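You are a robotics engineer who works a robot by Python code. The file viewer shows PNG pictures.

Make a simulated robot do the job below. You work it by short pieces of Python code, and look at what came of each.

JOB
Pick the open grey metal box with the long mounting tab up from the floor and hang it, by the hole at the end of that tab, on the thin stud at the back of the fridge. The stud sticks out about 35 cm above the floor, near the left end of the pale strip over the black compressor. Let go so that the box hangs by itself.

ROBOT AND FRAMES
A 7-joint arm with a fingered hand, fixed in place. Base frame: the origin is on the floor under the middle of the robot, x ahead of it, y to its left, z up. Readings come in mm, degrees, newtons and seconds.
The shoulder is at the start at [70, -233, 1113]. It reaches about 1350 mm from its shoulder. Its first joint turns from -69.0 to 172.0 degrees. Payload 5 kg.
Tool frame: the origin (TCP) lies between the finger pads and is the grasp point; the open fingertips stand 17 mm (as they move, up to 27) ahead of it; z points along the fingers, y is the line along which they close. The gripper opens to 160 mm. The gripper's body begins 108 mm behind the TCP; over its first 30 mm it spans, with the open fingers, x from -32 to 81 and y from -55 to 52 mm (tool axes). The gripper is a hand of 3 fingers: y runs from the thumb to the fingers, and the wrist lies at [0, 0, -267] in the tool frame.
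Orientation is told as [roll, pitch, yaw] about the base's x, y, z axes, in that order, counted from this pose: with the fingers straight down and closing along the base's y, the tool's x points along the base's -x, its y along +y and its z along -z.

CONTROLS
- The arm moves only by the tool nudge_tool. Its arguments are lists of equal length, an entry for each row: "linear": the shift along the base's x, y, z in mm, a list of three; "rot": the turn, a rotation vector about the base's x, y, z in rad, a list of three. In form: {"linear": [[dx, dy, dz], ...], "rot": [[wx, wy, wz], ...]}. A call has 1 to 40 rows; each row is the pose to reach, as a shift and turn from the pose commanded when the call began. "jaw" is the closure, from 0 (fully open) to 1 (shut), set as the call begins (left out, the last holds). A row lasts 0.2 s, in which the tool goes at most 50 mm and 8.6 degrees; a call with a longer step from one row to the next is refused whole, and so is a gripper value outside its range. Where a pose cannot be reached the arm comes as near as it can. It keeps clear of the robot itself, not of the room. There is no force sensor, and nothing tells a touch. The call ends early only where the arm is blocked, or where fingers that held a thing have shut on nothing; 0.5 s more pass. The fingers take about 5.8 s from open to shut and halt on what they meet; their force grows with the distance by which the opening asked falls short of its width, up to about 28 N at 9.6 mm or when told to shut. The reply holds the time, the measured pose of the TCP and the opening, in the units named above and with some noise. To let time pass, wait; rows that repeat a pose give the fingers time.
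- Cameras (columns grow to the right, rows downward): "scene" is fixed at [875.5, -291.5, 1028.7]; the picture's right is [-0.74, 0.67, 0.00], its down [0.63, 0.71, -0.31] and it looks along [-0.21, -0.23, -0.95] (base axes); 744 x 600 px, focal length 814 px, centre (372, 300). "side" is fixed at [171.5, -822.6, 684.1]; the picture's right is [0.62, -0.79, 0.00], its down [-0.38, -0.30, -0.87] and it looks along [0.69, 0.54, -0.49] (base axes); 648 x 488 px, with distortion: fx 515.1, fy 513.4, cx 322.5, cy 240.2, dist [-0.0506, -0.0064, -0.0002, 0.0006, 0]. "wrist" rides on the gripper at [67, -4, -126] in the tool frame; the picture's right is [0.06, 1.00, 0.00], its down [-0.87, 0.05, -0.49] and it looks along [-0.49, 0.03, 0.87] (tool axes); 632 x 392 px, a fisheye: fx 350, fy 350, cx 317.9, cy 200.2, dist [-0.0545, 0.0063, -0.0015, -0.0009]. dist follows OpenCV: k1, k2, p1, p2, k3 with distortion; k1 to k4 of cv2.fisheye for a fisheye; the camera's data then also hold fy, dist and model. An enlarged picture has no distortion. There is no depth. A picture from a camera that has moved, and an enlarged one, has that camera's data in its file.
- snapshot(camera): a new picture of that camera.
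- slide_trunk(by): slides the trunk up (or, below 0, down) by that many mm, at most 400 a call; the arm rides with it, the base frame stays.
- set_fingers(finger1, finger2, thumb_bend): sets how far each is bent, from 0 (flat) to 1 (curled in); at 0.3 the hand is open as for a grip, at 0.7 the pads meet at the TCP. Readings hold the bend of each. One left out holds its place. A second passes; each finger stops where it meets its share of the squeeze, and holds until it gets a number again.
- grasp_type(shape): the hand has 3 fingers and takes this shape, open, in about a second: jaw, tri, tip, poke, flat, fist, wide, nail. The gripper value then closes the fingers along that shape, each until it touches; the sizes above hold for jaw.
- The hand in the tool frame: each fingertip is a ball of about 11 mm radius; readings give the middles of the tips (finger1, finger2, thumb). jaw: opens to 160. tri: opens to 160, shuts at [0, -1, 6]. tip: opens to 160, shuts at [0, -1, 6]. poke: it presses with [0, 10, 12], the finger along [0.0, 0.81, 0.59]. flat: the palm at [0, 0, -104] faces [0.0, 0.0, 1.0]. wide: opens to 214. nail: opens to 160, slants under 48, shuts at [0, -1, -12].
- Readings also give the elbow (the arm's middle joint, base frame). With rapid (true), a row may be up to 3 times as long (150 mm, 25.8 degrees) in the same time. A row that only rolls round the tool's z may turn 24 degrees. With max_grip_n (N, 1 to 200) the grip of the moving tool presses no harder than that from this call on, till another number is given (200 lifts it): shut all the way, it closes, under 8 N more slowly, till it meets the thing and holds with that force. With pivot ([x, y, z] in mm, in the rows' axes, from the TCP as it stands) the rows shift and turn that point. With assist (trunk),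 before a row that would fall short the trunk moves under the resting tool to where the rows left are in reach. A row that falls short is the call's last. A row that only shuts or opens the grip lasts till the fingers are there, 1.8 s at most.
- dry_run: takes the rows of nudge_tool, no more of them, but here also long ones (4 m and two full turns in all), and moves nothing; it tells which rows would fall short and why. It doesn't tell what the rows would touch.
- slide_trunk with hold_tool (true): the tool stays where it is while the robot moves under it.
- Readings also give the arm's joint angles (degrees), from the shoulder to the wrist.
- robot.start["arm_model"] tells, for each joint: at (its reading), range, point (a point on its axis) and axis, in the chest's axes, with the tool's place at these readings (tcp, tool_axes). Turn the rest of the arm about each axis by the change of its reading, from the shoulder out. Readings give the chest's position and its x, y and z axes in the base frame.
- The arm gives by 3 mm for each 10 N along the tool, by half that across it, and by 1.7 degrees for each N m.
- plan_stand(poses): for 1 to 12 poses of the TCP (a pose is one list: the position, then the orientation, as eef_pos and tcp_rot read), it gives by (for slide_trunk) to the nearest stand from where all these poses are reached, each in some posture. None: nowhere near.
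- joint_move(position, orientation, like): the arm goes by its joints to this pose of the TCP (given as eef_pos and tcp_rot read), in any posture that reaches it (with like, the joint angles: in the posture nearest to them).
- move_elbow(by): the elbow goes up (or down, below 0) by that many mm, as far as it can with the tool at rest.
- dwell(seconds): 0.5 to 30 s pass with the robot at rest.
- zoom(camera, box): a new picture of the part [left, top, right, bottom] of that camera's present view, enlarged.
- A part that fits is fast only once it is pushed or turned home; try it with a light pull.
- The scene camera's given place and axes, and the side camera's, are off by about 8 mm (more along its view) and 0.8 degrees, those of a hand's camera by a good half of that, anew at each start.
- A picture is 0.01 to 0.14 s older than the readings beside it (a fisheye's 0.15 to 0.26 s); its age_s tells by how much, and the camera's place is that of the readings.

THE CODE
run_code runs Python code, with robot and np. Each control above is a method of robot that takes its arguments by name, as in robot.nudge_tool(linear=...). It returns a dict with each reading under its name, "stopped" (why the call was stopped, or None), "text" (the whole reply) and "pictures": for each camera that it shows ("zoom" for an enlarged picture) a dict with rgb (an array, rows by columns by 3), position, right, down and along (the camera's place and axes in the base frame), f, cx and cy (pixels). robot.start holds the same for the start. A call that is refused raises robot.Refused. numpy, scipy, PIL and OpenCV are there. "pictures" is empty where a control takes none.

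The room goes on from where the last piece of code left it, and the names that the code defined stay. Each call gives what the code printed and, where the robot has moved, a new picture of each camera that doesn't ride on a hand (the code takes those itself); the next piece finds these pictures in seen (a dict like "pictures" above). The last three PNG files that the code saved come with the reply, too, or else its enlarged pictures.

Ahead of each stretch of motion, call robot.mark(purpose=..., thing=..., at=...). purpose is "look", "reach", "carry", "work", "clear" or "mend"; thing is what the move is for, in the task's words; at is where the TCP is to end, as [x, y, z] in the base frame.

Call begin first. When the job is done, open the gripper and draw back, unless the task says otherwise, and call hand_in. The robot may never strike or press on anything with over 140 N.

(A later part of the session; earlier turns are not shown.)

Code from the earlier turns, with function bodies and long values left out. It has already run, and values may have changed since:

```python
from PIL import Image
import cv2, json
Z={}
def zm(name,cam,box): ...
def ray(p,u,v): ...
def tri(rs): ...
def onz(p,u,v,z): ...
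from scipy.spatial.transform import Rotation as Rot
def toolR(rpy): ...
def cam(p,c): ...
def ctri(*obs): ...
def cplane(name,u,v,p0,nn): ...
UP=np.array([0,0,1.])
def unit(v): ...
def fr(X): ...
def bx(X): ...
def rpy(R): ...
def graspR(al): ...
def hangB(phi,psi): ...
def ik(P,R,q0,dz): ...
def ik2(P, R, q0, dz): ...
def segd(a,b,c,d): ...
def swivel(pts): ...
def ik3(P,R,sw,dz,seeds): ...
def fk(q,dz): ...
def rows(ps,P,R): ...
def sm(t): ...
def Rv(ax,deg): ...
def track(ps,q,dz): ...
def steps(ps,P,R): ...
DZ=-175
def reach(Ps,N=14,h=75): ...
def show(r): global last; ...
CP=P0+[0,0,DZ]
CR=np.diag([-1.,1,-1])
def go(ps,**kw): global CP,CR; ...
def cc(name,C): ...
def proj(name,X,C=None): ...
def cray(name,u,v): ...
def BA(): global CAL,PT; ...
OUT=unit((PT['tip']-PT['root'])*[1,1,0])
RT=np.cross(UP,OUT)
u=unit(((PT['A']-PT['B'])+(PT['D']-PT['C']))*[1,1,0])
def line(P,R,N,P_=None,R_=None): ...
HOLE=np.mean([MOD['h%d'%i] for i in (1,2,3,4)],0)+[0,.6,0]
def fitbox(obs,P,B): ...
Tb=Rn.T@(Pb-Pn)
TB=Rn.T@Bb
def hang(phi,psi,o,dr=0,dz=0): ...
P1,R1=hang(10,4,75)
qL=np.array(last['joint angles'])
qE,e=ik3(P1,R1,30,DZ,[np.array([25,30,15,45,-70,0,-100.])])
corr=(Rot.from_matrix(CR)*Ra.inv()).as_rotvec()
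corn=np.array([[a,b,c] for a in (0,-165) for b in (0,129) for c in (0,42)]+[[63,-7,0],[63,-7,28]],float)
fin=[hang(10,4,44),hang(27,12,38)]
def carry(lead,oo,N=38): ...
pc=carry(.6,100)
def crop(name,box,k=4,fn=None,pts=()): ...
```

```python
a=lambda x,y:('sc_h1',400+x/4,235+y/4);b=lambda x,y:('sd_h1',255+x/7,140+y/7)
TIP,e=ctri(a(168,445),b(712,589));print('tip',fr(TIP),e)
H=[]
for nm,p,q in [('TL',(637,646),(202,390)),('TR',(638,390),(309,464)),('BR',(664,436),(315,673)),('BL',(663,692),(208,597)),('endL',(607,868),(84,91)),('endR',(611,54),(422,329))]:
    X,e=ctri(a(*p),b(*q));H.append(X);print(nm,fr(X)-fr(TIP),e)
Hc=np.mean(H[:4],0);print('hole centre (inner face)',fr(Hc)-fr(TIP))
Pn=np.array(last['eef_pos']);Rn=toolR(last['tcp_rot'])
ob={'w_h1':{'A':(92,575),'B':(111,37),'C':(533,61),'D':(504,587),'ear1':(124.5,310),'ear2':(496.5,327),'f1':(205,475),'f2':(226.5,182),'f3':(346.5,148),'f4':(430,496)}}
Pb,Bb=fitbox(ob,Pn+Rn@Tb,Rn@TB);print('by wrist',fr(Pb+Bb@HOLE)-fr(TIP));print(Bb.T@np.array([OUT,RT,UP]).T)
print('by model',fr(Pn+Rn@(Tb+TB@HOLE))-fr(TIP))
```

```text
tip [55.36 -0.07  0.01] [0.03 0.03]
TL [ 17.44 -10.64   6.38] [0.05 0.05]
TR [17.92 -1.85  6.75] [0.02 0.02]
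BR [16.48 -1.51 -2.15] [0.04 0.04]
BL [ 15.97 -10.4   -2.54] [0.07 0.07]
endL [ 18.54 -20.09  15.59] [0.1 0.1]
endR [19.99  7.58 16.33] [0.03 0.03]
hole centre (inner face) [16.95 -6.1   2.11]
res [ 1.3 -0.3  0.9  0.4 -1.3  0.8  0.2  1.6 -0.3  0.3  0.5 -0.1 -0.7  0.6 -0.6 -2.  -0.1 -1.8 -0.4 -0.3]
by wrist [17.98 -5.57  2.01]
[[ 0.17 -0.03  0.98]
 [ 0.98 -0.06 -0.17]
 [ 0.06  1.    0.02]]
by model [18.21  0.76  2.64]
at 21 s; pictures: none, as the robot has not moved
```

```python
Pt=CP+RT*6.1-UP*2.1-OUT*11.5
robot.mark(purpose='carry',thing='open grey metal box',at=list(map(float,Pt)))
r=go(line(Pt,CR,4))
zm('w_h2','wrist',[125,0,517,392]);zm('sc_h2','scene',[40,350,164,450]);zm('sd_h2','side',[410,145,518,226]);
crop('sc_h2',(340,200,580,440),4);crop('sd_h2',(275,145,415,265),7)
```

```text
{'stopped': None, 'clock': 21.7, 'eef_pos': [880.2, -515.0, 209.6], 'tcp_rot': [-18.8, -58.9, 67.5], 'grip_width': 123.2, 'bend': [0.4, 0.39, 0.39], 'fingertips': [[15.7, 71.4, 5.9], [-15.0, 71.8, 7.3], [0.0, -75.0, 5.3]], 'joint angles': [25.3, 35.6, -4.1, 44.9, -64.0, 8.0, -99.9], 'elbow': [301.3, -556.9, 537.8], 'chest position': [3.3, -4.6, 937.3]}
err [0.46 0.05 2.92] [ 0.19  0.15 -0.24]
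w_h2 (632, 632, 3) {'position': array([ 792.8, -628.4,  214.9]), 'right': array([-0.78,  0.59, -0.22]), 'down': array([-0.17,  0.14,  0.98]), 'along': array([ 0.6 ,  0.8 , -0.01]), 'f': 413.2, 'cx': 308.9, 'cy': 325.2, 'age_s': 0.209}
sc_h2 (600, 744, 3) {'position': array([ 875.5, -291.5, 1028.7]), 'right': array([-0.74,  0.67,  0.  ]), 'down': array([ 0.63,  0.71, -0.31]), 'along': array([-0.21, -0.23, -0.95]), 'f': 4887.0, 'cx': 1992.0, 'cy': -300.0, 'age_s': 0.1}
sd_h2 (488, 648, 3) {'position': array([ 171.5, -822.6,  684.1]), 'right': array([ 0.62, -0.79,  0.  ]), 'down': array([-0.38, -0.3 , -0.87]), 'along': array([ 0.69,  0.54, -0.49]), 'f': 3044.9, 'cx': -517.8, 'cy': 570.8, 'age_s': 0.1}
at 22 s; pictures: scene, side, sd_h2.png, sc_h2_c.png, sd_h2_c.png
```

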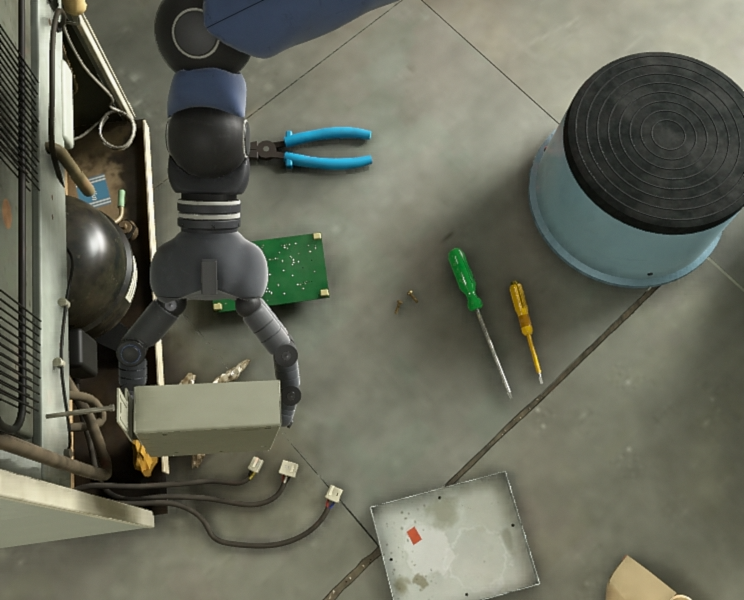

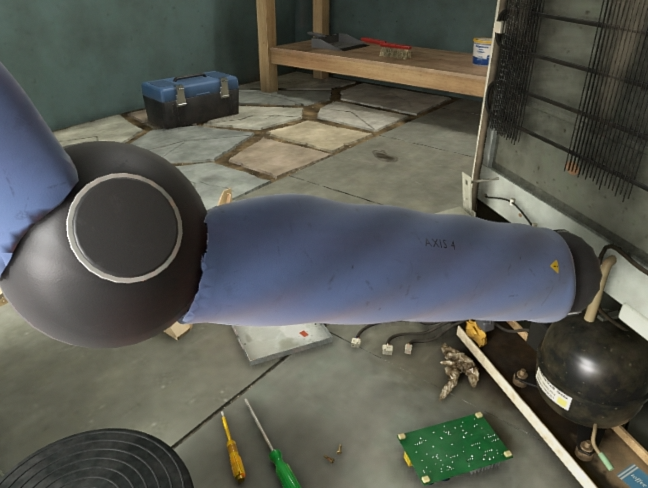

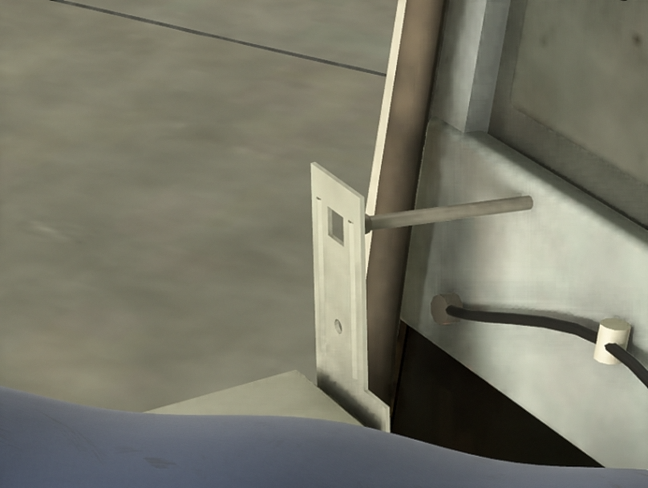

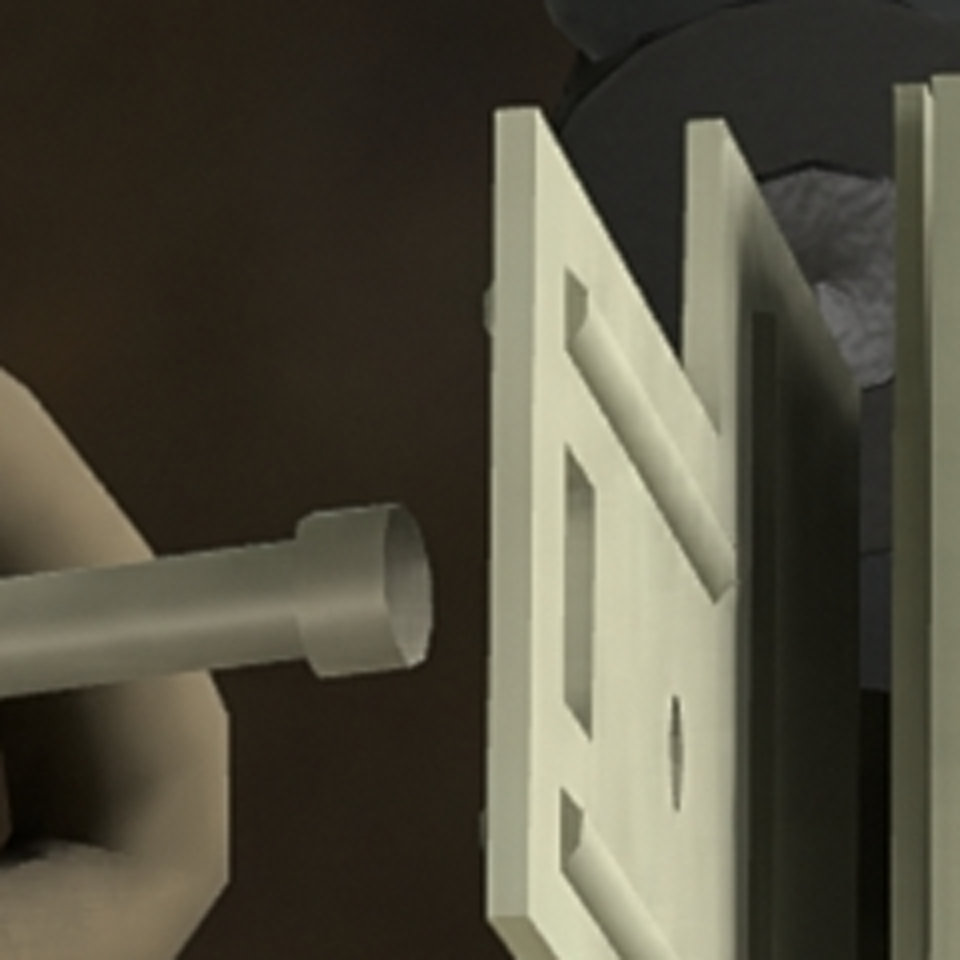

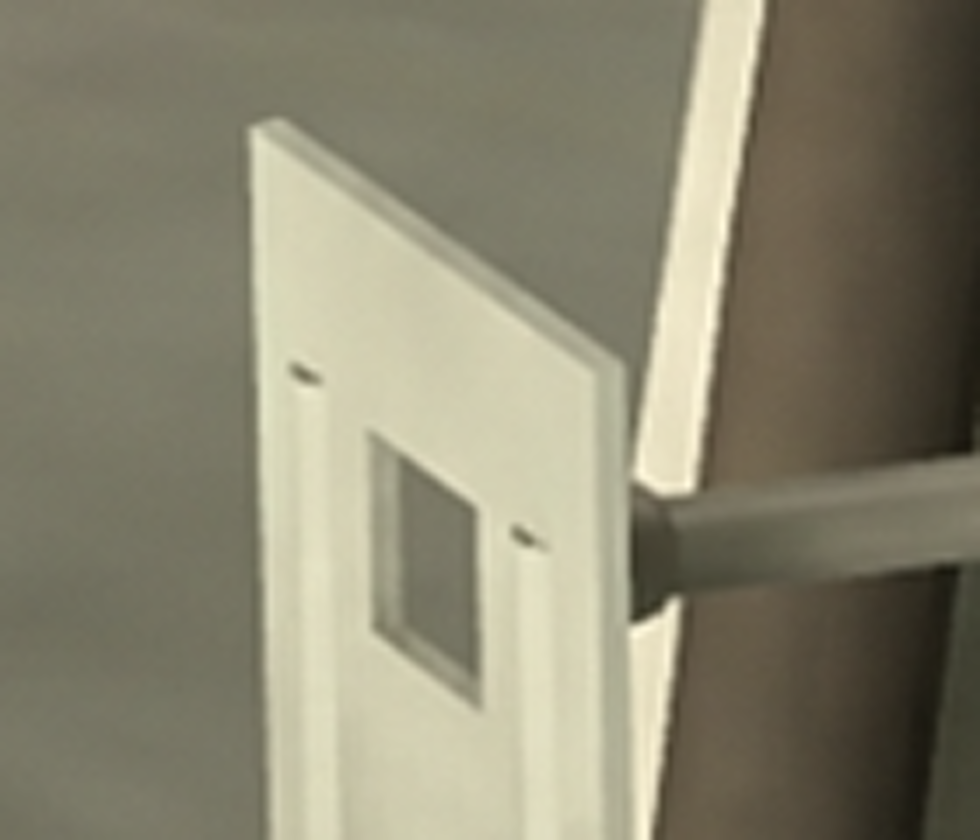

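```python
a=lambda x,y:('sc_h2',340+x/4,200+y/4);b=lambda x,y:('sd_h2',275+x/7,145+y/7)
H=[]
for nm,p,q in [('TL',(564,697),(368,428)),('TR',(567,443),(477,503)),('BR',(595,487),(482,712)),('BL',(592,743),(373,635))]:
    X,e=ctri(a(*p),b(*q));H.append(X);print(nm,fr(X)-fr(TIP),e)
Hc=np.mean(H[:4],0)-Bb[:,1]*.7;print('hole centre',fr(Hc)-fr(TIP))
# commanded-frame relations
hT=CR.T@(Hc-CP);BT=CR.T@Bb
AXO=TIP-OUT*fr(TIP)[0]
def hang2(phi,psi,o,dr=0,dz=0):
    R=hangB(phi,psi)@hangB(10,4).T@R1;return AXO+OUT*o+RT*dr+UP*dz-R@hT,R
hand={'thtip':([0,-92,5],12),'thdist':([0,-88,-22],18),'thmid':([0,-74,-62],24),'thprox':([0,-55,-85],17),'thbase':([0,-38,-108],18),'body':([0,-25,-135],35),'cam':([67,-4,-126],25),'cam2':([-55,0,-150],22),'wrist':([0,0,-267],50)}
for prm in [(10,4,45),(20,8,40),(27,12,38),(27,6,38)]:
    P,R=hang2(*prm);print(prm,P)
    for k,(p,rad) in hand.items(): print('   ',k,fr(P+[0,0,2.9]+R@np.array(p,float)).round(0),rad)
    print('   corners',fr(P+R@hT+(corn-HOLE)@(R@BT).T).round(0).tolist())
```

```text
TL [ 6.33 -5.58  3.94] [0.06 0.06]
TR [6.84 3.19 4.29] [0.02 0.02]
BR [ 5.38  3.62 -4.58] [0.08 0.08]
BL [ 4.83 -5.31 -4.99] [0.09 0.09]
hole centre [ 5.16 -0.98 -0.22]
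(10, 4, 45) [ 891.98 -524.63  206.89]
    thtip [   5.   25. -133.] 12
    thdist [  13.   48. -120.] 18
    thmid [  32.   81. -103.] 24
    thprox [ 54. 100. -95.] 17
    thbase [ 74. 118. -87.] 18
    body [ 91. 141. -76.] 35
    cam [ 103.  165. -141.] 25
    cam2 [124. 124. -26.] 22
    wrist [135. 252. -15.] 50
   corners [[43.0, -13.0, -50.0], [45.0, 29.0, -49.0], [170.0, -20.0, -72.0], [172.0, 22.0, -71.0], [15.0, -7.0, -212.0], [17.0, 35.0, -211.0], [142.0, -14.0, -234.0], [144.0, 28.0, -233.0], [47.0, -15.0, 13.0], [48.0, 13.0, 14.0]]
(20, 8, 40) [ 916.58 -541.6   200.61]
    thtip [ -21.   31. -124.] 12
    thdist [ -10.   53. -112.] 18
    thmid [ 15.  85. -98.] 24
    thprox [ 39. 101. -94.] 17
    thbase [ 62. 118. -89.] 18
    body [ 82. 139. -81.] 35
    cam [  84.  165. -147.] 25
    cam2 [122. 119. -37.] 22
    wrist [143. 246. -28.] 50
   corners [[28.0, -11.0, -49.0], [34.0, 30.0, -48.0], [149.0, -27.0, -93.0], [154.0, 15.0, -92.0], [-27.0, 0.0, -204.0], [-21.0, 42.0, -203.0], [94.0, -15.0, -248.0], [99.0, 26.0, -247.0], [43.0, -15.0, 13.0], [47.0, 13.0, 14.0]]
(27, 12, 38) [ 931.18 -554.13  199.01]
    thtip [ -35.   38. -115.] 12
    thdist [ -21.   59. -105.] 18
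    thmid [  7.  89. -93.] 24
    thprox [ 33. 104. -92.] 17
    thbase [ 57. 119. -89.] 18
    body [ 79. 138. -83.] 35
    cam [  75.  165. -148.] 25
    cam2 [122. 114. -45.] 22
    wrist [154. 239. -36.] 50
   corners [[20.0, -9.0, -47.0], [28.0, 32.0, -46.0], [133.0, -32.0, -105.0], [141.0, 9.0, -104.0], [-52.0, 10.0, -194.0], [-44.0, 51.0, -193.0], [61.0, -13.0, -253.0], [69.0, 29.0, -252.0], [41.0, -16.0, 12.0], [47.0, 12.0, 13.0]]
(27, 6, 38) [ 932.94 -556.31  199.01]
    thtip [ -39.   30. -115.] 12
    thdist [ -27.   53. -105.] 18
    thmid [ -2.  85. -93.] 24
    thprox [ 22. 102. -92.] 17
    thbase [ 45. 120. -89.] 18
    body [ 65. 142. -83.] 35
    cam [  58.  168. -148.] 25
    cam2 [110. 122. -45.] 22
    wrist [128. 250. -36.] 50
   corners [[21.0, -11.0, -47.0], [25.0, 30.0, -46.0], [135.0, -22.0, -105.0], [140.0, 20.0, -104.0], [-53.0, 0.0, -194.0], [-49.0, 42.0, -193.0], [62.0, -10.0, -253.0], [66.0, 32.0, -252.0], [43.0, -15.0, 12.0], [46.0, 13.0, 13.0]]
at 22 s; pictures: none, as the robot has not moved
```

```python
def follow(n0,n1,d,hw=12,sr=14):
    o={}
    g0=cv2.cvtColor(Z[n0]['rgb'],cv2.COLOR_RGB2GRAY);g1=cv2.cvtColor(Z[n1]['rgb'],cv2.COLOR_RGB2GRAY)
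    for k,(x,y) in d.items():
        xi,yi=int(x),int(y);T=g0[yi-hw:yi+hw+1,xi-hw:xi+hw+1];S=g1[yi-hw-sr:yi+hw+sr+1,xi-hw-sr:xi+hw+sr+1]
        m=cv2.matchTemplate(cv2.resize(S,None,fx=5,fy=5,interpolation=cv2.INTER_CUBIC),cv2.resize(T,None,fx=5,fy=5,interpolation=cv2.INTER_CUBIC),cv2.TM_CCOEFF_NORMED)
        _,v,_,l=cv2.minMaxLoc(m);o[k]=(x+l[0]/5-sr,y+l[1]/5-sr);print(k,round(l[0]/5-sr,1),round(l[1]/5-sr,1),round(v,2))
    return o
o2=follow('w_h1','w_h2',ob['w_h1'])
```

```text
A 0.0 0.0 1.0
B 0.0 0.0 0.99
C 0.0 -0.2 0.68
D 0.0 0.0 1.0
ear1 0.0 0.0 0.99
ear2 0.0 0.0 1.0
f1 0.0 0.0 1.0
f2 0.0 0.0 0.99
f3 0.0 0.0 1.0
f4 0.0 0.0 1.0
at 22 s; pictures: none, as the robot has not moved
```

```python
lat=RT*1.0+UP*0.2
ps=[(CP+lat*min(1,(i+1)/2)-OUT*d,CR) for i,d in enumerate([.7,2,4,6.5,9,11.5,14,15.5])]
robot.mark(purpose='carry',thing='open grey metal box, its tab hole onto the stud',at=list(map(float,ps[-1][0])))
r=go(ps)
zm('w_h3','wrist',[125,0,517,392]);zm('sc_h3','scene',[40,350,164,450]);zm('sd_h3','side',[410,145,518,226]);
o3=follow('w_h1','w_h3',ob['w_h1'])
crop('sd_h3',(315,140,455,260),7)
```

```text
{'stopped': None, 'clock': 23.7, 'eef_pos': [890.1, -523.3, 209.3], 'tcp_rot': [-18.5, -58.8, 67.4], 'grip_width': 122.8, 'bend': [0.4, 0.4, 0.39], 'fingertips': [[15.7, 71.4, 5.9], [-15.0, 70.8, 7.2], [0.0, -75.0, 5.3]], 'joint angles': [28.5, 35.8, -6.2, 40.1, -64.4, 9.4, -101.8], 'elbow': [320.1, -559.4, 554.1], 'chest position': [3.4, -4.7, 937.3]}
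err [-1.86  1.34  2.42] [ 0.16  0.34 -0.09]
w_h3 (632, 632, 3) {'position': array([ 804.5, -637.2,  214.5]), 'right': array([-0.78,  0.59, -0.22]), 'down': array([-0.17,  0.14,  0.98]), 'along': array([ 0.6 ,  0.8 , -0.01]), 'f': 413.2, 'cx': 308.9, 'cy': 325.2, 'age_s': 0.216}
sc_h3 (600, 744, 3) {'position': array([ 875.5, -291.5, 1028.7]), 'right': array([-0.74,  0.67,  0.  ]), 'down': array([ 0.63,  0.71, -0.31]), 'along': array([-0.21, -0.23, -0.95]), 'f': 4887.0, 'cx': 1992.0, 'cy': -300.0, 'age_s': 0.074}
sd_h3 (488, 648, 3) {'position': array([ 171.5, -822.6,  684.1]), 'right': array([ 0.62, -0.79,  0.  ]), 'down': array([-0.38, -0.3 , -0.87]), 'along': array([ 0.69,  0.54, -0.49]), 'f': 3044.9, 'cx': -517.8, 'cy': 570.8, 'age_s': 0.106}
A 8.4 -0.4 0.62
B -0.4 0.0 0.99
C -0.2 0.0 0.77
D 0.0 0.0 1.0
ear1 -0.4 0.4 0.98
ear2 0.0 0.0 1.0
f1 -0.2 0.2 1.0
f2 0.0 -0.2 0.96
f3 -0.2 0.0 0.99
f4 -0.2 0.2 1.0
at 24 s; pictures: scene, side, sc_h3.png, sd_h3.png, sd_h3_c.png
```

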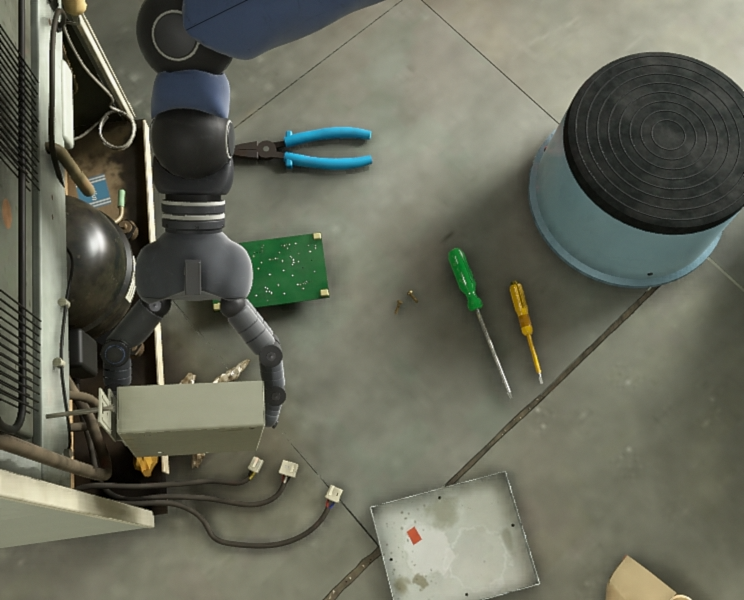

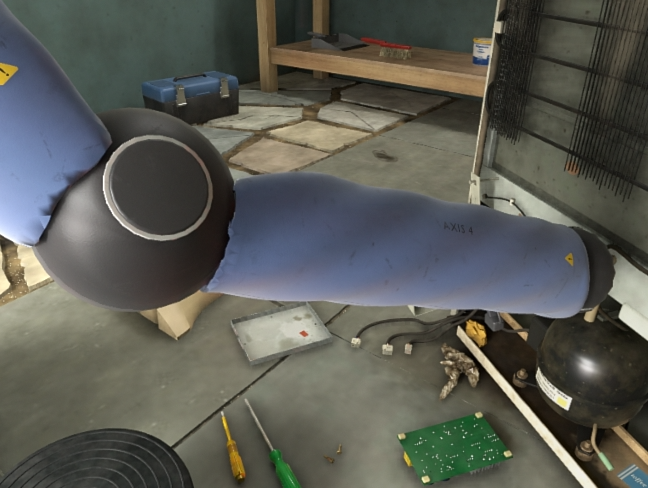

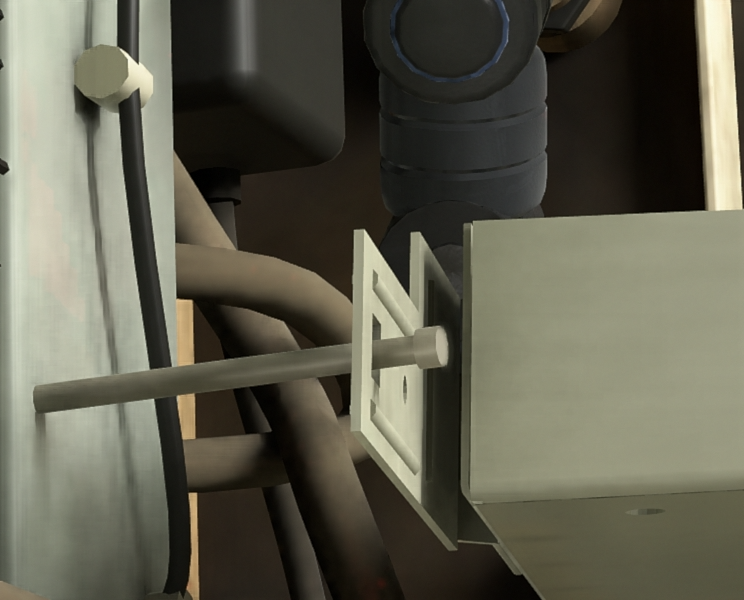

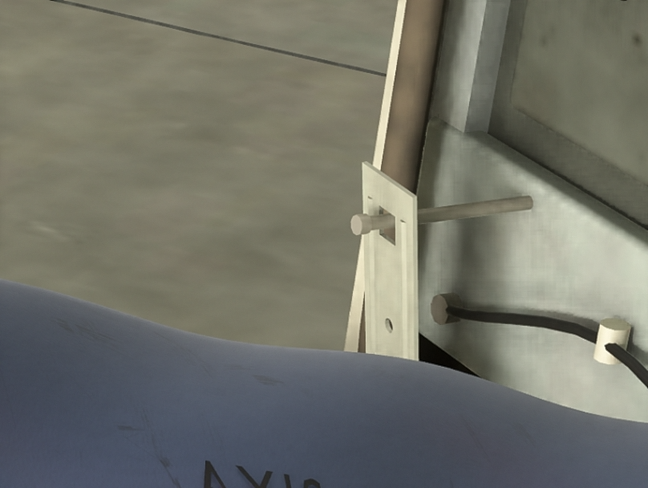

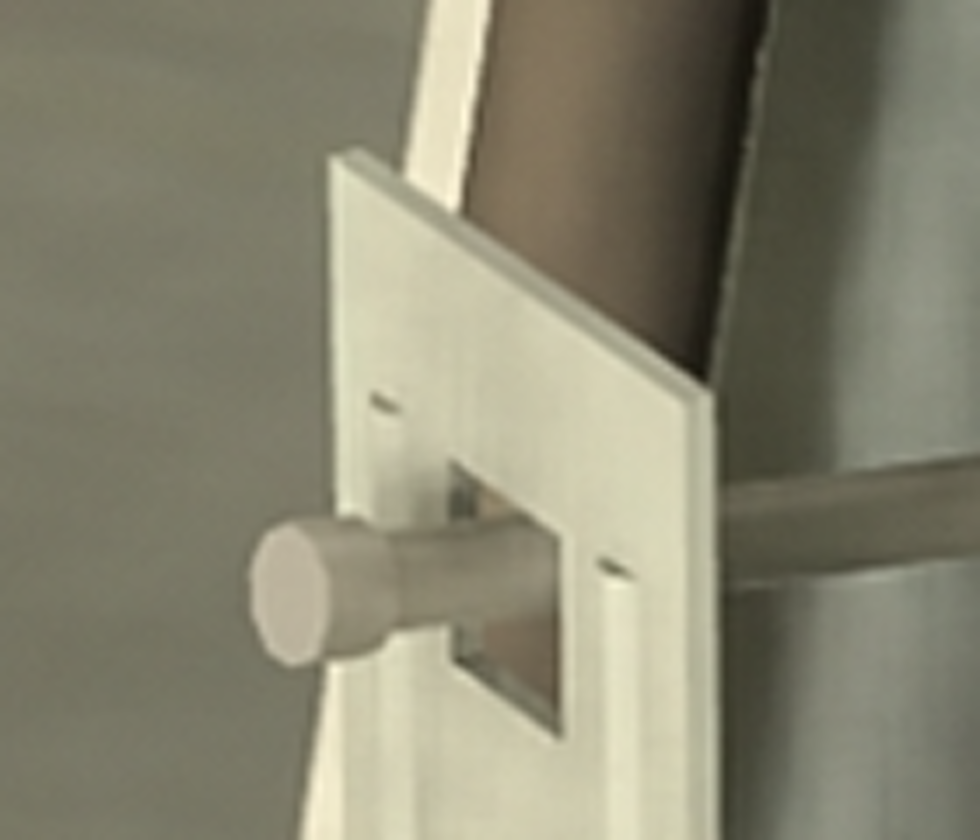

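```python
def dens(pts,m=25):
    pts=np.array(pts,float);return np.concatenate([np.linspace(pts[i],pts[i+1],m,endpoint=False) for i in range(len(pts)-1)])
scp=dens([(0,345),(100,377),(190,408),(218,417),(230,408),(230,392),(218,350),(200,300),(185,265),(165,235),(150,210)])
wp=dens([(470,600),(485,450),(496,350),(497,300),(487,265),(465,249),(435,233),(415,213),(400,193),(380,190),(320,192),(250,187)])
PIPE=[]
for p in [(316,150),(313,190),(316,215),(327,243),(345,260),(354,270),(362,285),(372,302),(388,316),(420,322)]:
    c=[ctri(('sd_fr',*p),('sc_fr',*q)) for q in scp]
    sc_=[e[0]*2+np.linalg.norm(wp-proj('w_fr',X),axis=1).min()*.5 for X,e in c];i=int(np.argmin(sc_));PIPE.append(c[i][0]);print(p,fr(c[i][0]).round(0),round(sc_[i],1))
zm('w_p','wrist',[0,0,300,300]);crop('w_p',(0,0,632,632),1,pts=[proj('w_p',X) for X in PIPE[:-1]])
a=lambda x,y:('sc_h3',x,y);b=lambda x,y:('sd_h3',315+x/7,140+y/7)
eL=ctri(a(361,430),b(329,160));eR=ctri(a(365,229),b(686,404));print(fr(eL[0]),eL[1],fr(eR[0]),eR[1])
Hc=(eL[0]+eR[0])/2-Bb[:,0]*14.05-Bb[:,1]*.7;print('hole',fr(Hc)-fr(AXO))
W1=robot.snapshot(camera='wrist')['pictures']['wrist'];Image.fromarray(W1['rgb']).save('w1.png')
```

```text
(316, 150) [ 14. -38. -66.] 1.3
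(313, 190) [  12.  -35. -113.] 0.7
(316, 215) [   7.  -28. -141.] 0.5
(327, 243) [  -1.  -13. -169.] 0.3
(345, 260) [ -10.   11. -178.] 0.8
(354, 270) [ -41.  -10. -211.] 0.7
(362, 285) [ -21.   32. -199.] 0.9
(372, 302) [ -29.   44. -215.] 0.8
(388, 316) [ -38.   62. -223.] 0.8
(420, 322) [ -52.   90. -214.] 2.7
w_p (632, 632, 3) {'position': array([ 804.5, -637.2,  214.5]), 'right': array([-0.78,  0.59, -0.22]), 'down': array([-0.17,  0.14,  0.98]), 'along': array([ 0.6 ,  0.8 , -0.01]), 'f': 241.7, 'cx': 518.3, 'cy': 518.3, 'age_s': 0.216}
[ 47.68 -13.02  12.35] [0.05 0.05] [49.1  14.6  12.84] [0.08 0.08]
hole [45.32  1.39 -1.13]
at 24 s; pictures: w_p.png, w_p_c.png, w1.png
```

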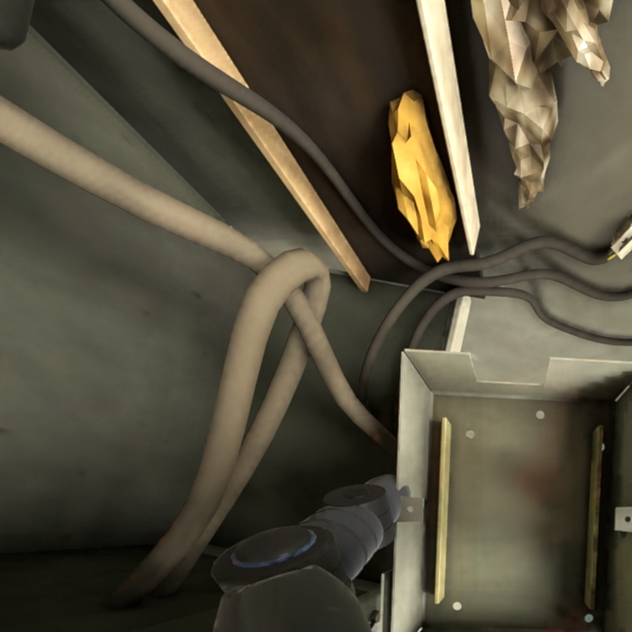

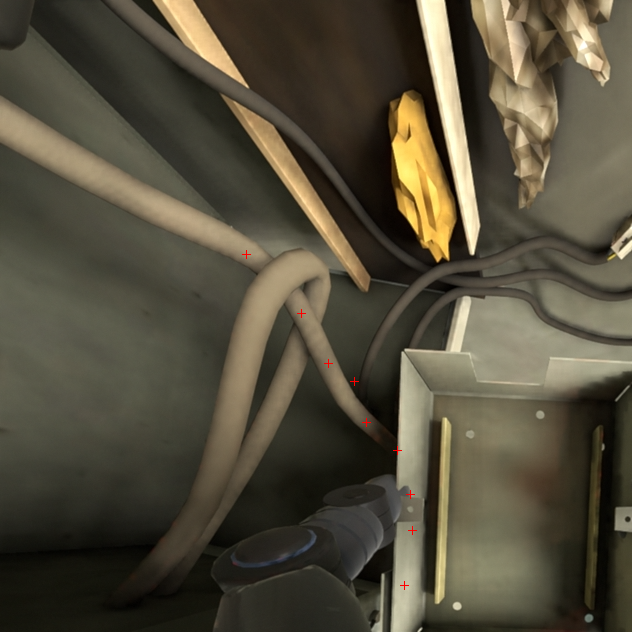

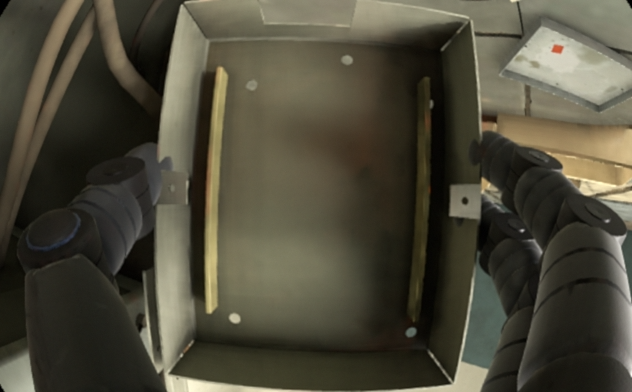

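```python
hT=CR.T@(Hc-CP);h0=fr(Hc)-fr(AXO)
ps=[]
for t in np.arange(1,7)/6:
    s_=sm(t);ps.append(hang2(10+3.5*s_,4,h0[0]+(37.5-h0[0])*s_,h0[1]*(1-s_),h0[2]+(-2.1-h0[2])*sm((t-.5)*2)))
robot.mark(purpose='carry',thing='open grey metal box, its tab hole onto the stud',at=list(map(float,ps[-1][0])))
r=go(ps)
zm('w_h4','wrist',[125,0,517,392]);zm('sc_h4','scene',[40,350,164,450]);zm('sd_h4','side',[410,145,518,226]);
o4=follow('w_h1','w_h4',ob['w_h1'])
```

```text
{'stopped': None, 'clock': 25.4, 'eef_pos': [906.6, -529.9, 204.8], 'tcp_rot': [-25.1, -57.8, 73.3], 'grip_width': 122.8, 'bend': [0.4, 0.4, 0.39], 'fingertips': [[15.7, 71.4, 5.9], [-15.0, 70.8, 7.2], [0.0, -75.0, 5.3]], 'joint angles': [30.7, 35.7, -8.4, 36.4, -62.6, 11.4, -106.1], 'elbow': [337.1, -555.4, 562.7], 'chest position': [3.5, -4.7, 937.3]}
err [0.26 3.68 1.61] [0.22 0.15 0.2 ]
w_h4 (632, 632, 3) {'position': array([ 818.4, -646. ,  211.7]), 'right': array([-0.77,  0.57, -0.28]), 'down': array([-0.21,  0.18,  0.96]), 'along': array([ 0.6 ,  0.8 , -0.02]), 'f': 413.2, 'cx': 308.9, 'cy': 325.2, 'age_s': 0.205}
sc_h4 (600, 744, 3) {'position': array([ 875.5, -291.5, 1028.7]), 'right': array([-0.74,  0.67,  0.  ]), 'down': array([ 0.63,  0.71, -0.31]), 'along': array([-0.21, -0.23, -0.95]), 'f': 4887.0, 'cx': 1992.0, 'cy': -300.0, 'age_s': 0.096}
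sd_h4 (488, 648, 3) {'position': array([ 171.5, -822.6,  684.1]), 'right': array([ 0.62, -0.79,  0.  ]), 'down': array([-0.38, -0.3 , -0.87]), 'along': array([ 0.69,  0.54, -0.49]), 'f': 3044.9, 'cx': -517.8, 'cy': 570.8, 'age_s': 0.095}
A 7.8 -0.4 0.63
B -0.4 0.2 0.95
C -0.2 2.2 0.54
D 0.0 0.0 1.0
ear1 -0.4 0.6 0.93
ear2 0.0 0.0 0.97
f1 -0.2 0.2 1.0
f2 -0.2 0.2 0.94
f3 -0.2 0.0 1.0
f4 0.0 0.0 0.99
at 25 s; pictures: scene, side, w_h4.png, sc_h4.png, sd_h4.png
```

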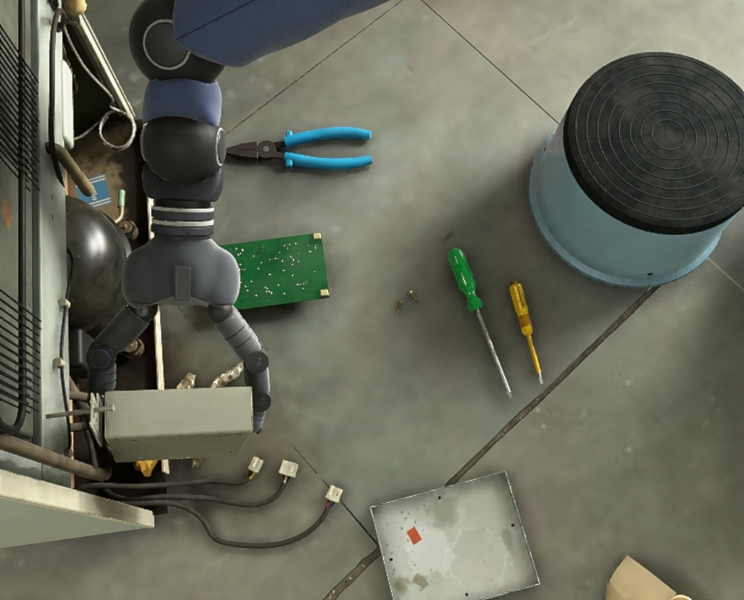

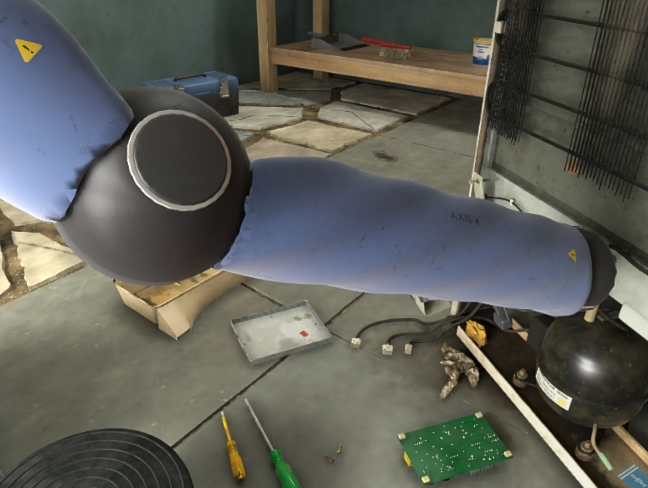

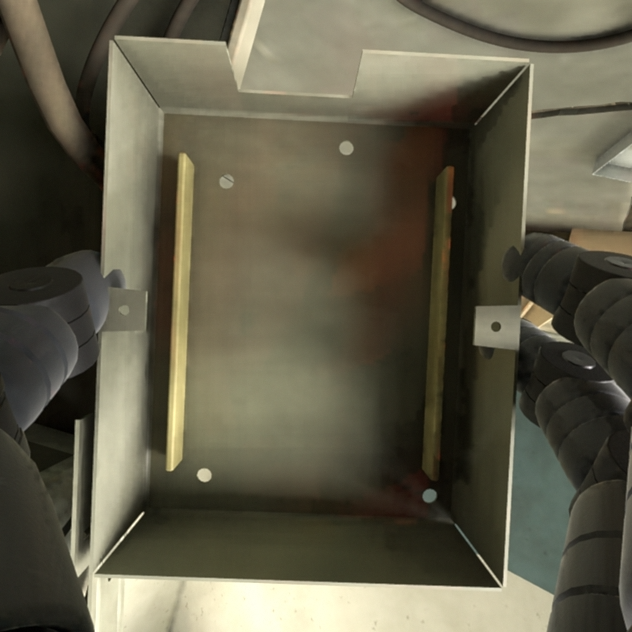

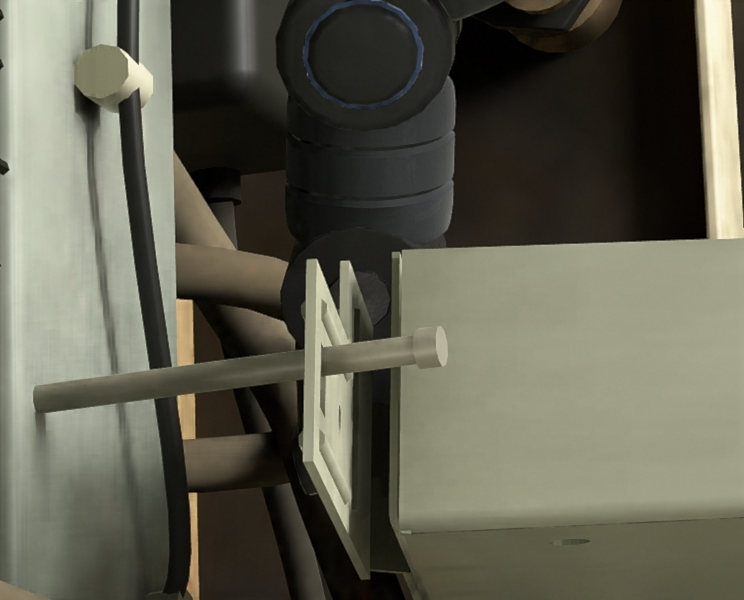

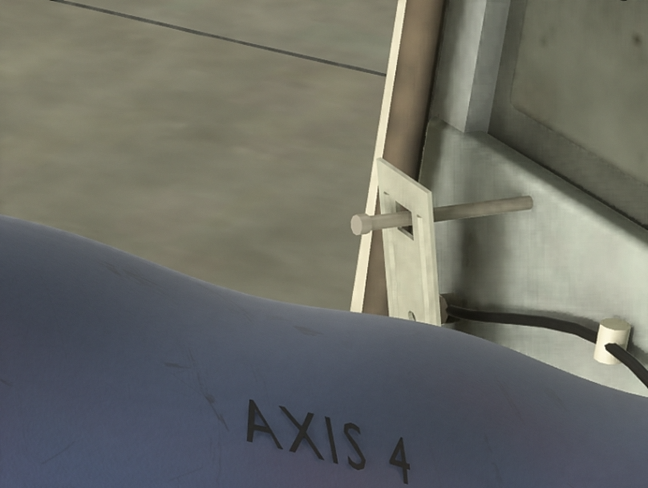

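```python
eL=ctri(('sc_h4',313,460),('sd_h4',377,159));eR=ctri(('sc_h4',317,259),('sd_h4',428,194));print(fr(eL[0]),eL[1],fr(eR[0]),eR[1])
robot.mark(purpose='clear',thing='open grey metal box',at=list(map(float,CP)))
r=go([(CP,CR)],jaw=0.0)
zm('w_h5','wrist',[85,0,517,392]);zm('sc_h5','scene',[40,350,164,450]);zm('sd_h5','side',[410,145,518,226]);
```

```text
[ 40.92 -16.06  11.57] [0.03 0.03] [42.25 11.51 11.91] [0.04 0.04]
{'stopped': None, 'clock': 26.7, 'eef_pos': [906.8, -530.3, 205.0], 'tcp_rot': [-25.3, -57.8, 73.2], 'grip_width': 159.7, 'bend': [0.3, 0.3, 0.3], 'fingertips': [[14.4, 91.0, 5.5], [-14.6, 90.6, 6.1], [0.3, -92.0, 4.5]], 'joint angles': [30.9, 35.7, -8.5, 36.0, -62.7, 11.6, -106.3], 'elbow': [339.2, -556.2, 561.8], 'chest position': [3.2, -4.5, 937.3]}
err [0.46 3.28 1.81] [ 0.19  0.05 -0.07]
w_h5 (632, 632, 3) {'position': array([ 818.8, -645.3,  211.2]), 'right': array([-0.77,  0.57, -0.28]), 'down': array([-0.22,  0.18,  0.96]), 'along': array([ 0.6 ,  0.8 , -0.01]), 'f': 357.0, 'cx': 352.8, 'cy': 324.8, 'age_s': 0.192}
sc_h5 (600, 744, 3) {'position': array([ 875.5, -291.5, 1028.7]), 'right': array([-0.74,  0.67,  0.  ]), 'down': array([ 0.63,  0.71, -0.31]), 'along': array([-0.21, -0.23, -0.95]), 'f': 4887.0, 'cx': 1992.0, 'cy': -300.0, 'age_s': 0.084}
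sd_h5 (488, 648, 3) {'position': array([ 171.5, -822.6,  684.1]), 'right': array([ 0.62, -0.79,  0.  ]), 'down': array([-0.38, -0.3 , -0.87]), 'along': array([ 0.69,  0.54, -0.49]), 'f': 3044.9, 'cx': -517.8, 'cy': 570.8, 'age_s': 0.083}
at 27 s; pictures: scene, side, w_h5.png, sc_h5.png, sd_h5.png
```

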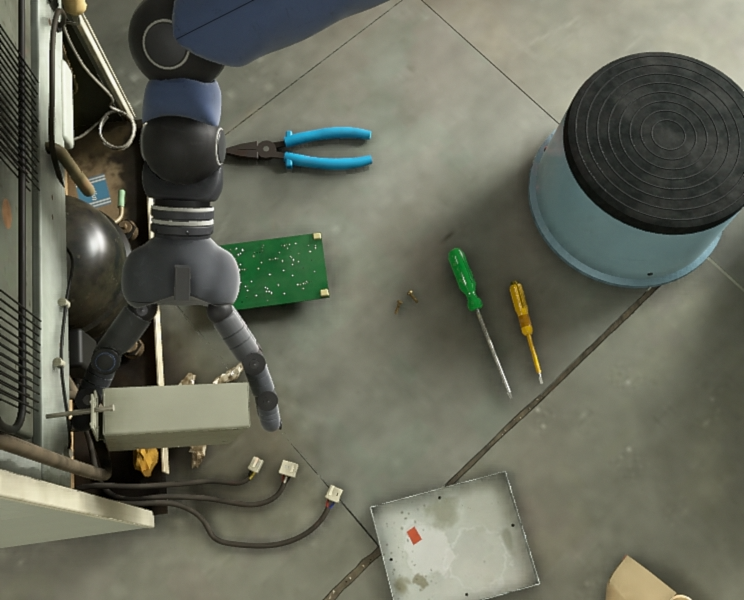

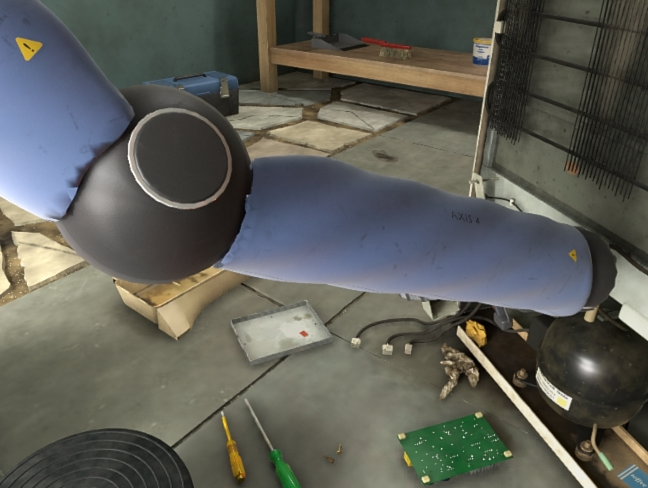

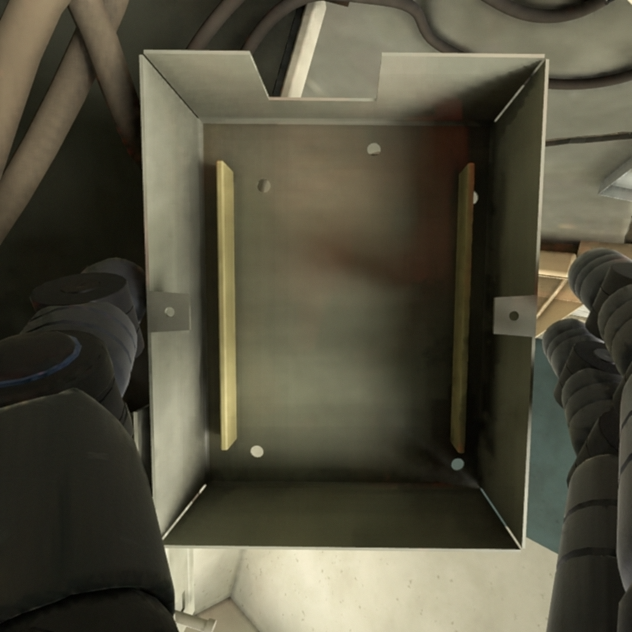

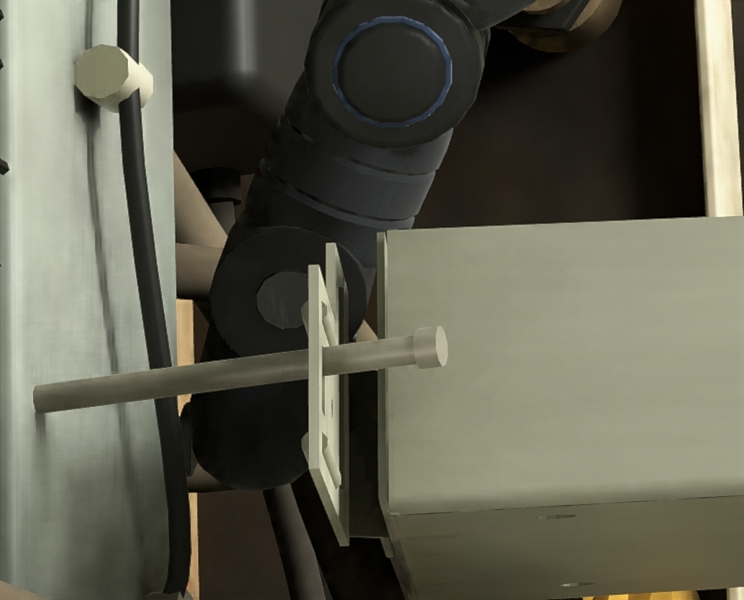

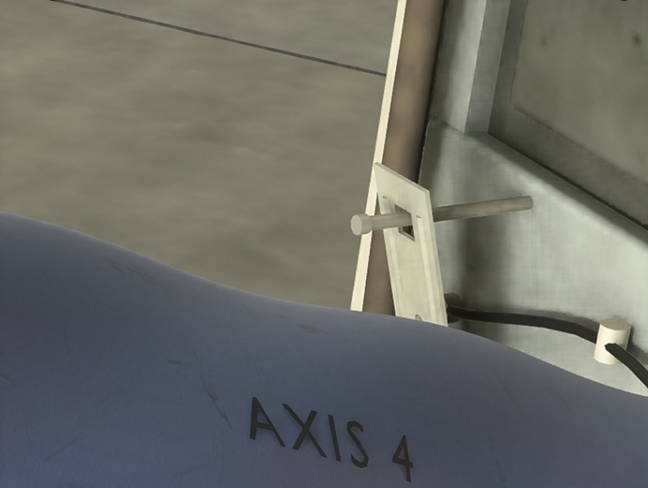

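```python
Pn=np.array(last['eef_pos']);Rn=toolR(last['tcp_rot'])
ob5={'w_h5':{'B':(140,51),'C':(548,56),'D':(524,548),'ear1':(169,312),'ear2':(513.5,316),'f1':(257,452),'f2':(264,186),'f3':(374,149),'f4':(457,465)},
     'sc_h5':{'A':(378,232),'endtop':(309,266),'endbot':(309,471)}}
P5,B5=fitbox(ob5,Pn+Rn@Tb,Rn@TB)
print(B5.T@np.array([OUT,RT,UP]).T,'hole',fr(P5+B5@HOLE),'tilt',np.degrees(np.arcsin(B5[:,0]@OUT)))
for k,p in {'thtip':[0,-92,4.5],'thdist':[0,-87,-22],'thmid':[0,-73,-62],'f1':[15,91,6],'f2':[-15,91,6]}.items(): X=Pn+Rn@np.array(p,float);print(k,(X-P5)@B5,fr(X))
print('pipe in box',((np.array(PIPE)-P5)@B5).round(0))
zm('w_h6','wrist',[85,0,517,392]);follow('w_h5','w_h6',ob5['w_h5']);
W1=robot.snapshot(camera='wrist')['pictures']['wrist'];Image.fromarray(W1['rgb']).save('w1.png')
zm('w_th','wrist',[60,70,220,230]);
```

```text
res [ 1.2 -0.3 -0.8  0.4 -7.   6.  -2.7 -2.8 -2.   1.6 -3.5 -2.1 -1.2 -2.7 -0.3 -1.9 -2.7  1.2  5.   2.4 -0.4 -3.8  2.4  2.2]
[[ 0.25 -0.09  0.96]
 [ 0.97 -0.02 -0.25]
 [ 0.04  1.    0.09]] hole [37.92 -2.19 -2.07] tilt 14.465438146707527
thtip [-90.48 -20.57  25.05] [  -9.6    21.89 -132.1 ]
thdist [-78.98 -14.7   48.73] [  -0.08   44.28 -120.47]
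thmid [-61.43   0.61  84.14] [  20.55   77.63 -104.39]
f1 [-99.23 162.79  20.79] [ 165.44   15.21 -187.19]
f2 [-72.14 161.33   8.  ] [ 170.27   -0.03 -161.8 ]
pipe in box [[ -16.  -14.  -28.]
 [ -61.   -4.  -29.]
 [ -90.   -1.  -25.]
 [-121.   -3.  -13.]
 [-134.   -9.   10.]
 [-171.  -31.  -15.]
 [-159.  -15.   29.]
 [-177.  -19.   39.]
 [-189.  -25.   56.]
 [-187.  -42.   84.]]
w_h6 (632, 632, 3) {'position': array([ 818.8, -645.3,  211.2]), 'right': array([-0.77,  0.57, -0.28]), 'down': array([-0.22,  0.18,  0.96]), 'along': array([ 0.6 ,  0.8 , -0.01]), 'f': 357.0, 'cx': 352.8, 'cy': 324.8, 'age_s': 0.192}
B 0.0 0.0 1.0
C 0.0 0.0 1.0
D 0.0 0.0 1.0
ear1 0.0 0.0 1.0
ear2 0.0 0.0 1.0
f1 0.0 0.0 1.0
f2 0.0 0.0 1.0
f3 0.0 0.0 1.0
f4 0.0 0.0 1.0
w_th (632, 632, 3) {'position': array([ 818.8, -645.3,  211.2]), 'right': array([-0.77,  0.57, -0.28]), 'down': array([-0.22,  0.18,  0.96]), 'along': array([ 0.6 ,  0.8 , -0.01]), 'f': 851.2, 'cx': 878.2, 'cy': 490.6, 'age_s': 0.192}
at 27 s; pictures: w_h6.png, w1.png, w_th.png
```

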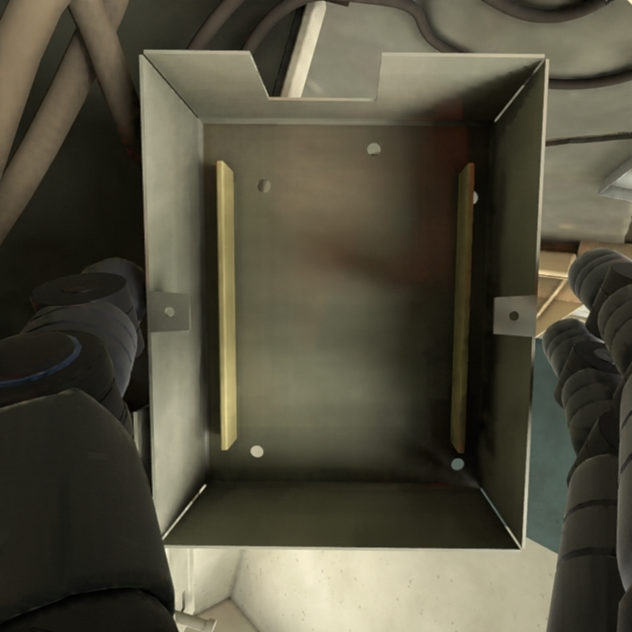

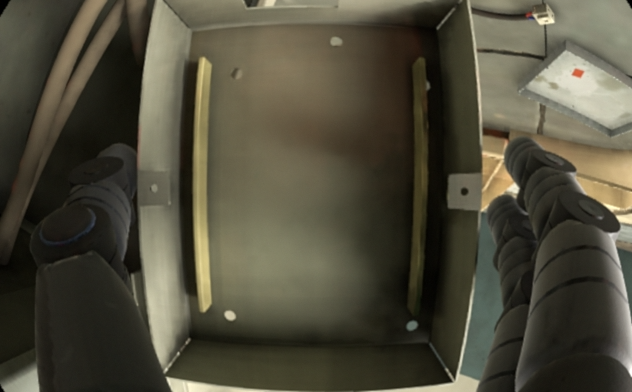

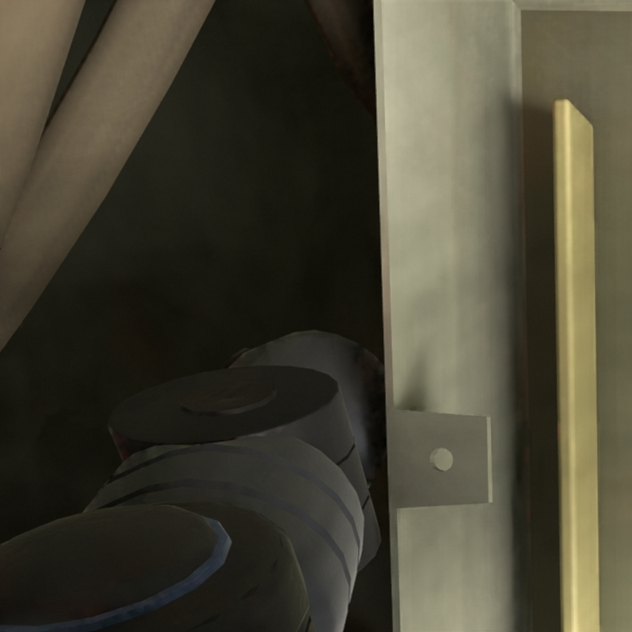

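```python
c0=CP.copy();c1=CP+RT*85-OUT*4;c2=CP+RT*95+OUT*15+UP*5;c3=CP+RT*105+OUT*150+UP*40
ps=[]
for t in np.arange(1,16)/15:
    s_=sm(t);ps.append(((1-s_)**3*c0+3*(1-s_)**2*s_*c1+3*(1-s_)*s_**2*c2+s_**3*c3,Rv(-UP,18*sm((s_-.35)/.65))@CR))
for P,R in ps[::2]:
    X=P+(Pn-CP)+R@np.array([0,-92,4.5]);print(((X-P5)@B5).round(0),fr(X).round(0))
d=robot.dry_run(**rows(ps,CP,CR));print(d['text'],steps(ps,CP,CR))
if 'every row is in reach' in d['text']:
    robot.mark(purpose='clear',thing='open grey metal box',at=list(map(float,ps[-1][0])))
    r=go(ps)
    zm('sc_e','scene',[40,350,164,450]);zm('sd_e','side',[350,140,570,340])
    W1=robot.snapshot(camera='wrist')['pictures']['wrist'];Image.fromarray(W1['rgb']).save('w1.png')
```

```text
[-91. -21.  28.] [ -10.   25. -132.]
[-92. -21.  49.] [ -10.   46. -132.]
[-93. -19.  77.] [  -6.   74. -130.]
[-88.  -7. 104.] [   8.  100. -127.]
[-75.  20. 131.] [  38.  125. -119.]
[-55.  61. 152.] [  83.  144. -108.]
[-35. 100. 164.] [127. 153. -97.]
[-25. 117. 167.] [146. 154. -92.]
every row is in reach
fingertips at the last pose, as now bent (base frame): [[674.0, -466.0, 210.0], [683.0, -452.0, 234.0], [775.0, -607.0, 265.0]] (np.float64(23.4), np.float64(3.8), 223, 18)
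{'stopped': None, 'clock': 30.1, 'eef_pos': [722.2, -534.5, 244.5], 'tcp_rot': [-25.2, -57.6, 55.1], 'grip_width': 159.8, 'bend': [0.3, 0.3, 0.3], 'fingertips': [[14.4, 91.0, 5.5], [-14.6, 90.6, 6.1], [0.3, -92.0, 4.5]], 'joint angles': [-7.7, 30.0, 19.0, 86.4, -50.3, -5.5, -84.5], 'elbow': [41.1, -523.1, 456.8], 'chest position': [1.5, -4.0, 936.4]}
err [-1.05  0.93  1.31] [ 0.06  0.15 -0.09]
sc_e (600, 744, 3) {'position': array([ 875.5, -291.5, 1028.7]), 'right': array([-0.74,  0.67,  0.  ]), 'down': array([ 0.63,  0.71, -0.31]), 'along': array([-0.21, -0.23, -0.95]), 'f': 4887.0, 'cx': 1992.0, 'cy': -300.0, 'age_s': 0.095}
sd_e (488, 648, 3) {'position': array([ 171.5, -822.6,  684.1]), 'right': array([ 0.62, -0.79,  0.  ]), 'down': array([-0.38, -0.3 , -0.87]), 'along': array([ 0.69,  0.54, -0.49]), 'f': 1233.8, 'cx': -9.5, 'cy': 244.1, 'age_s': 0.094}
at 30 s; pictures: scene, side, sc_e.png, sd_e.png, w1.png
```

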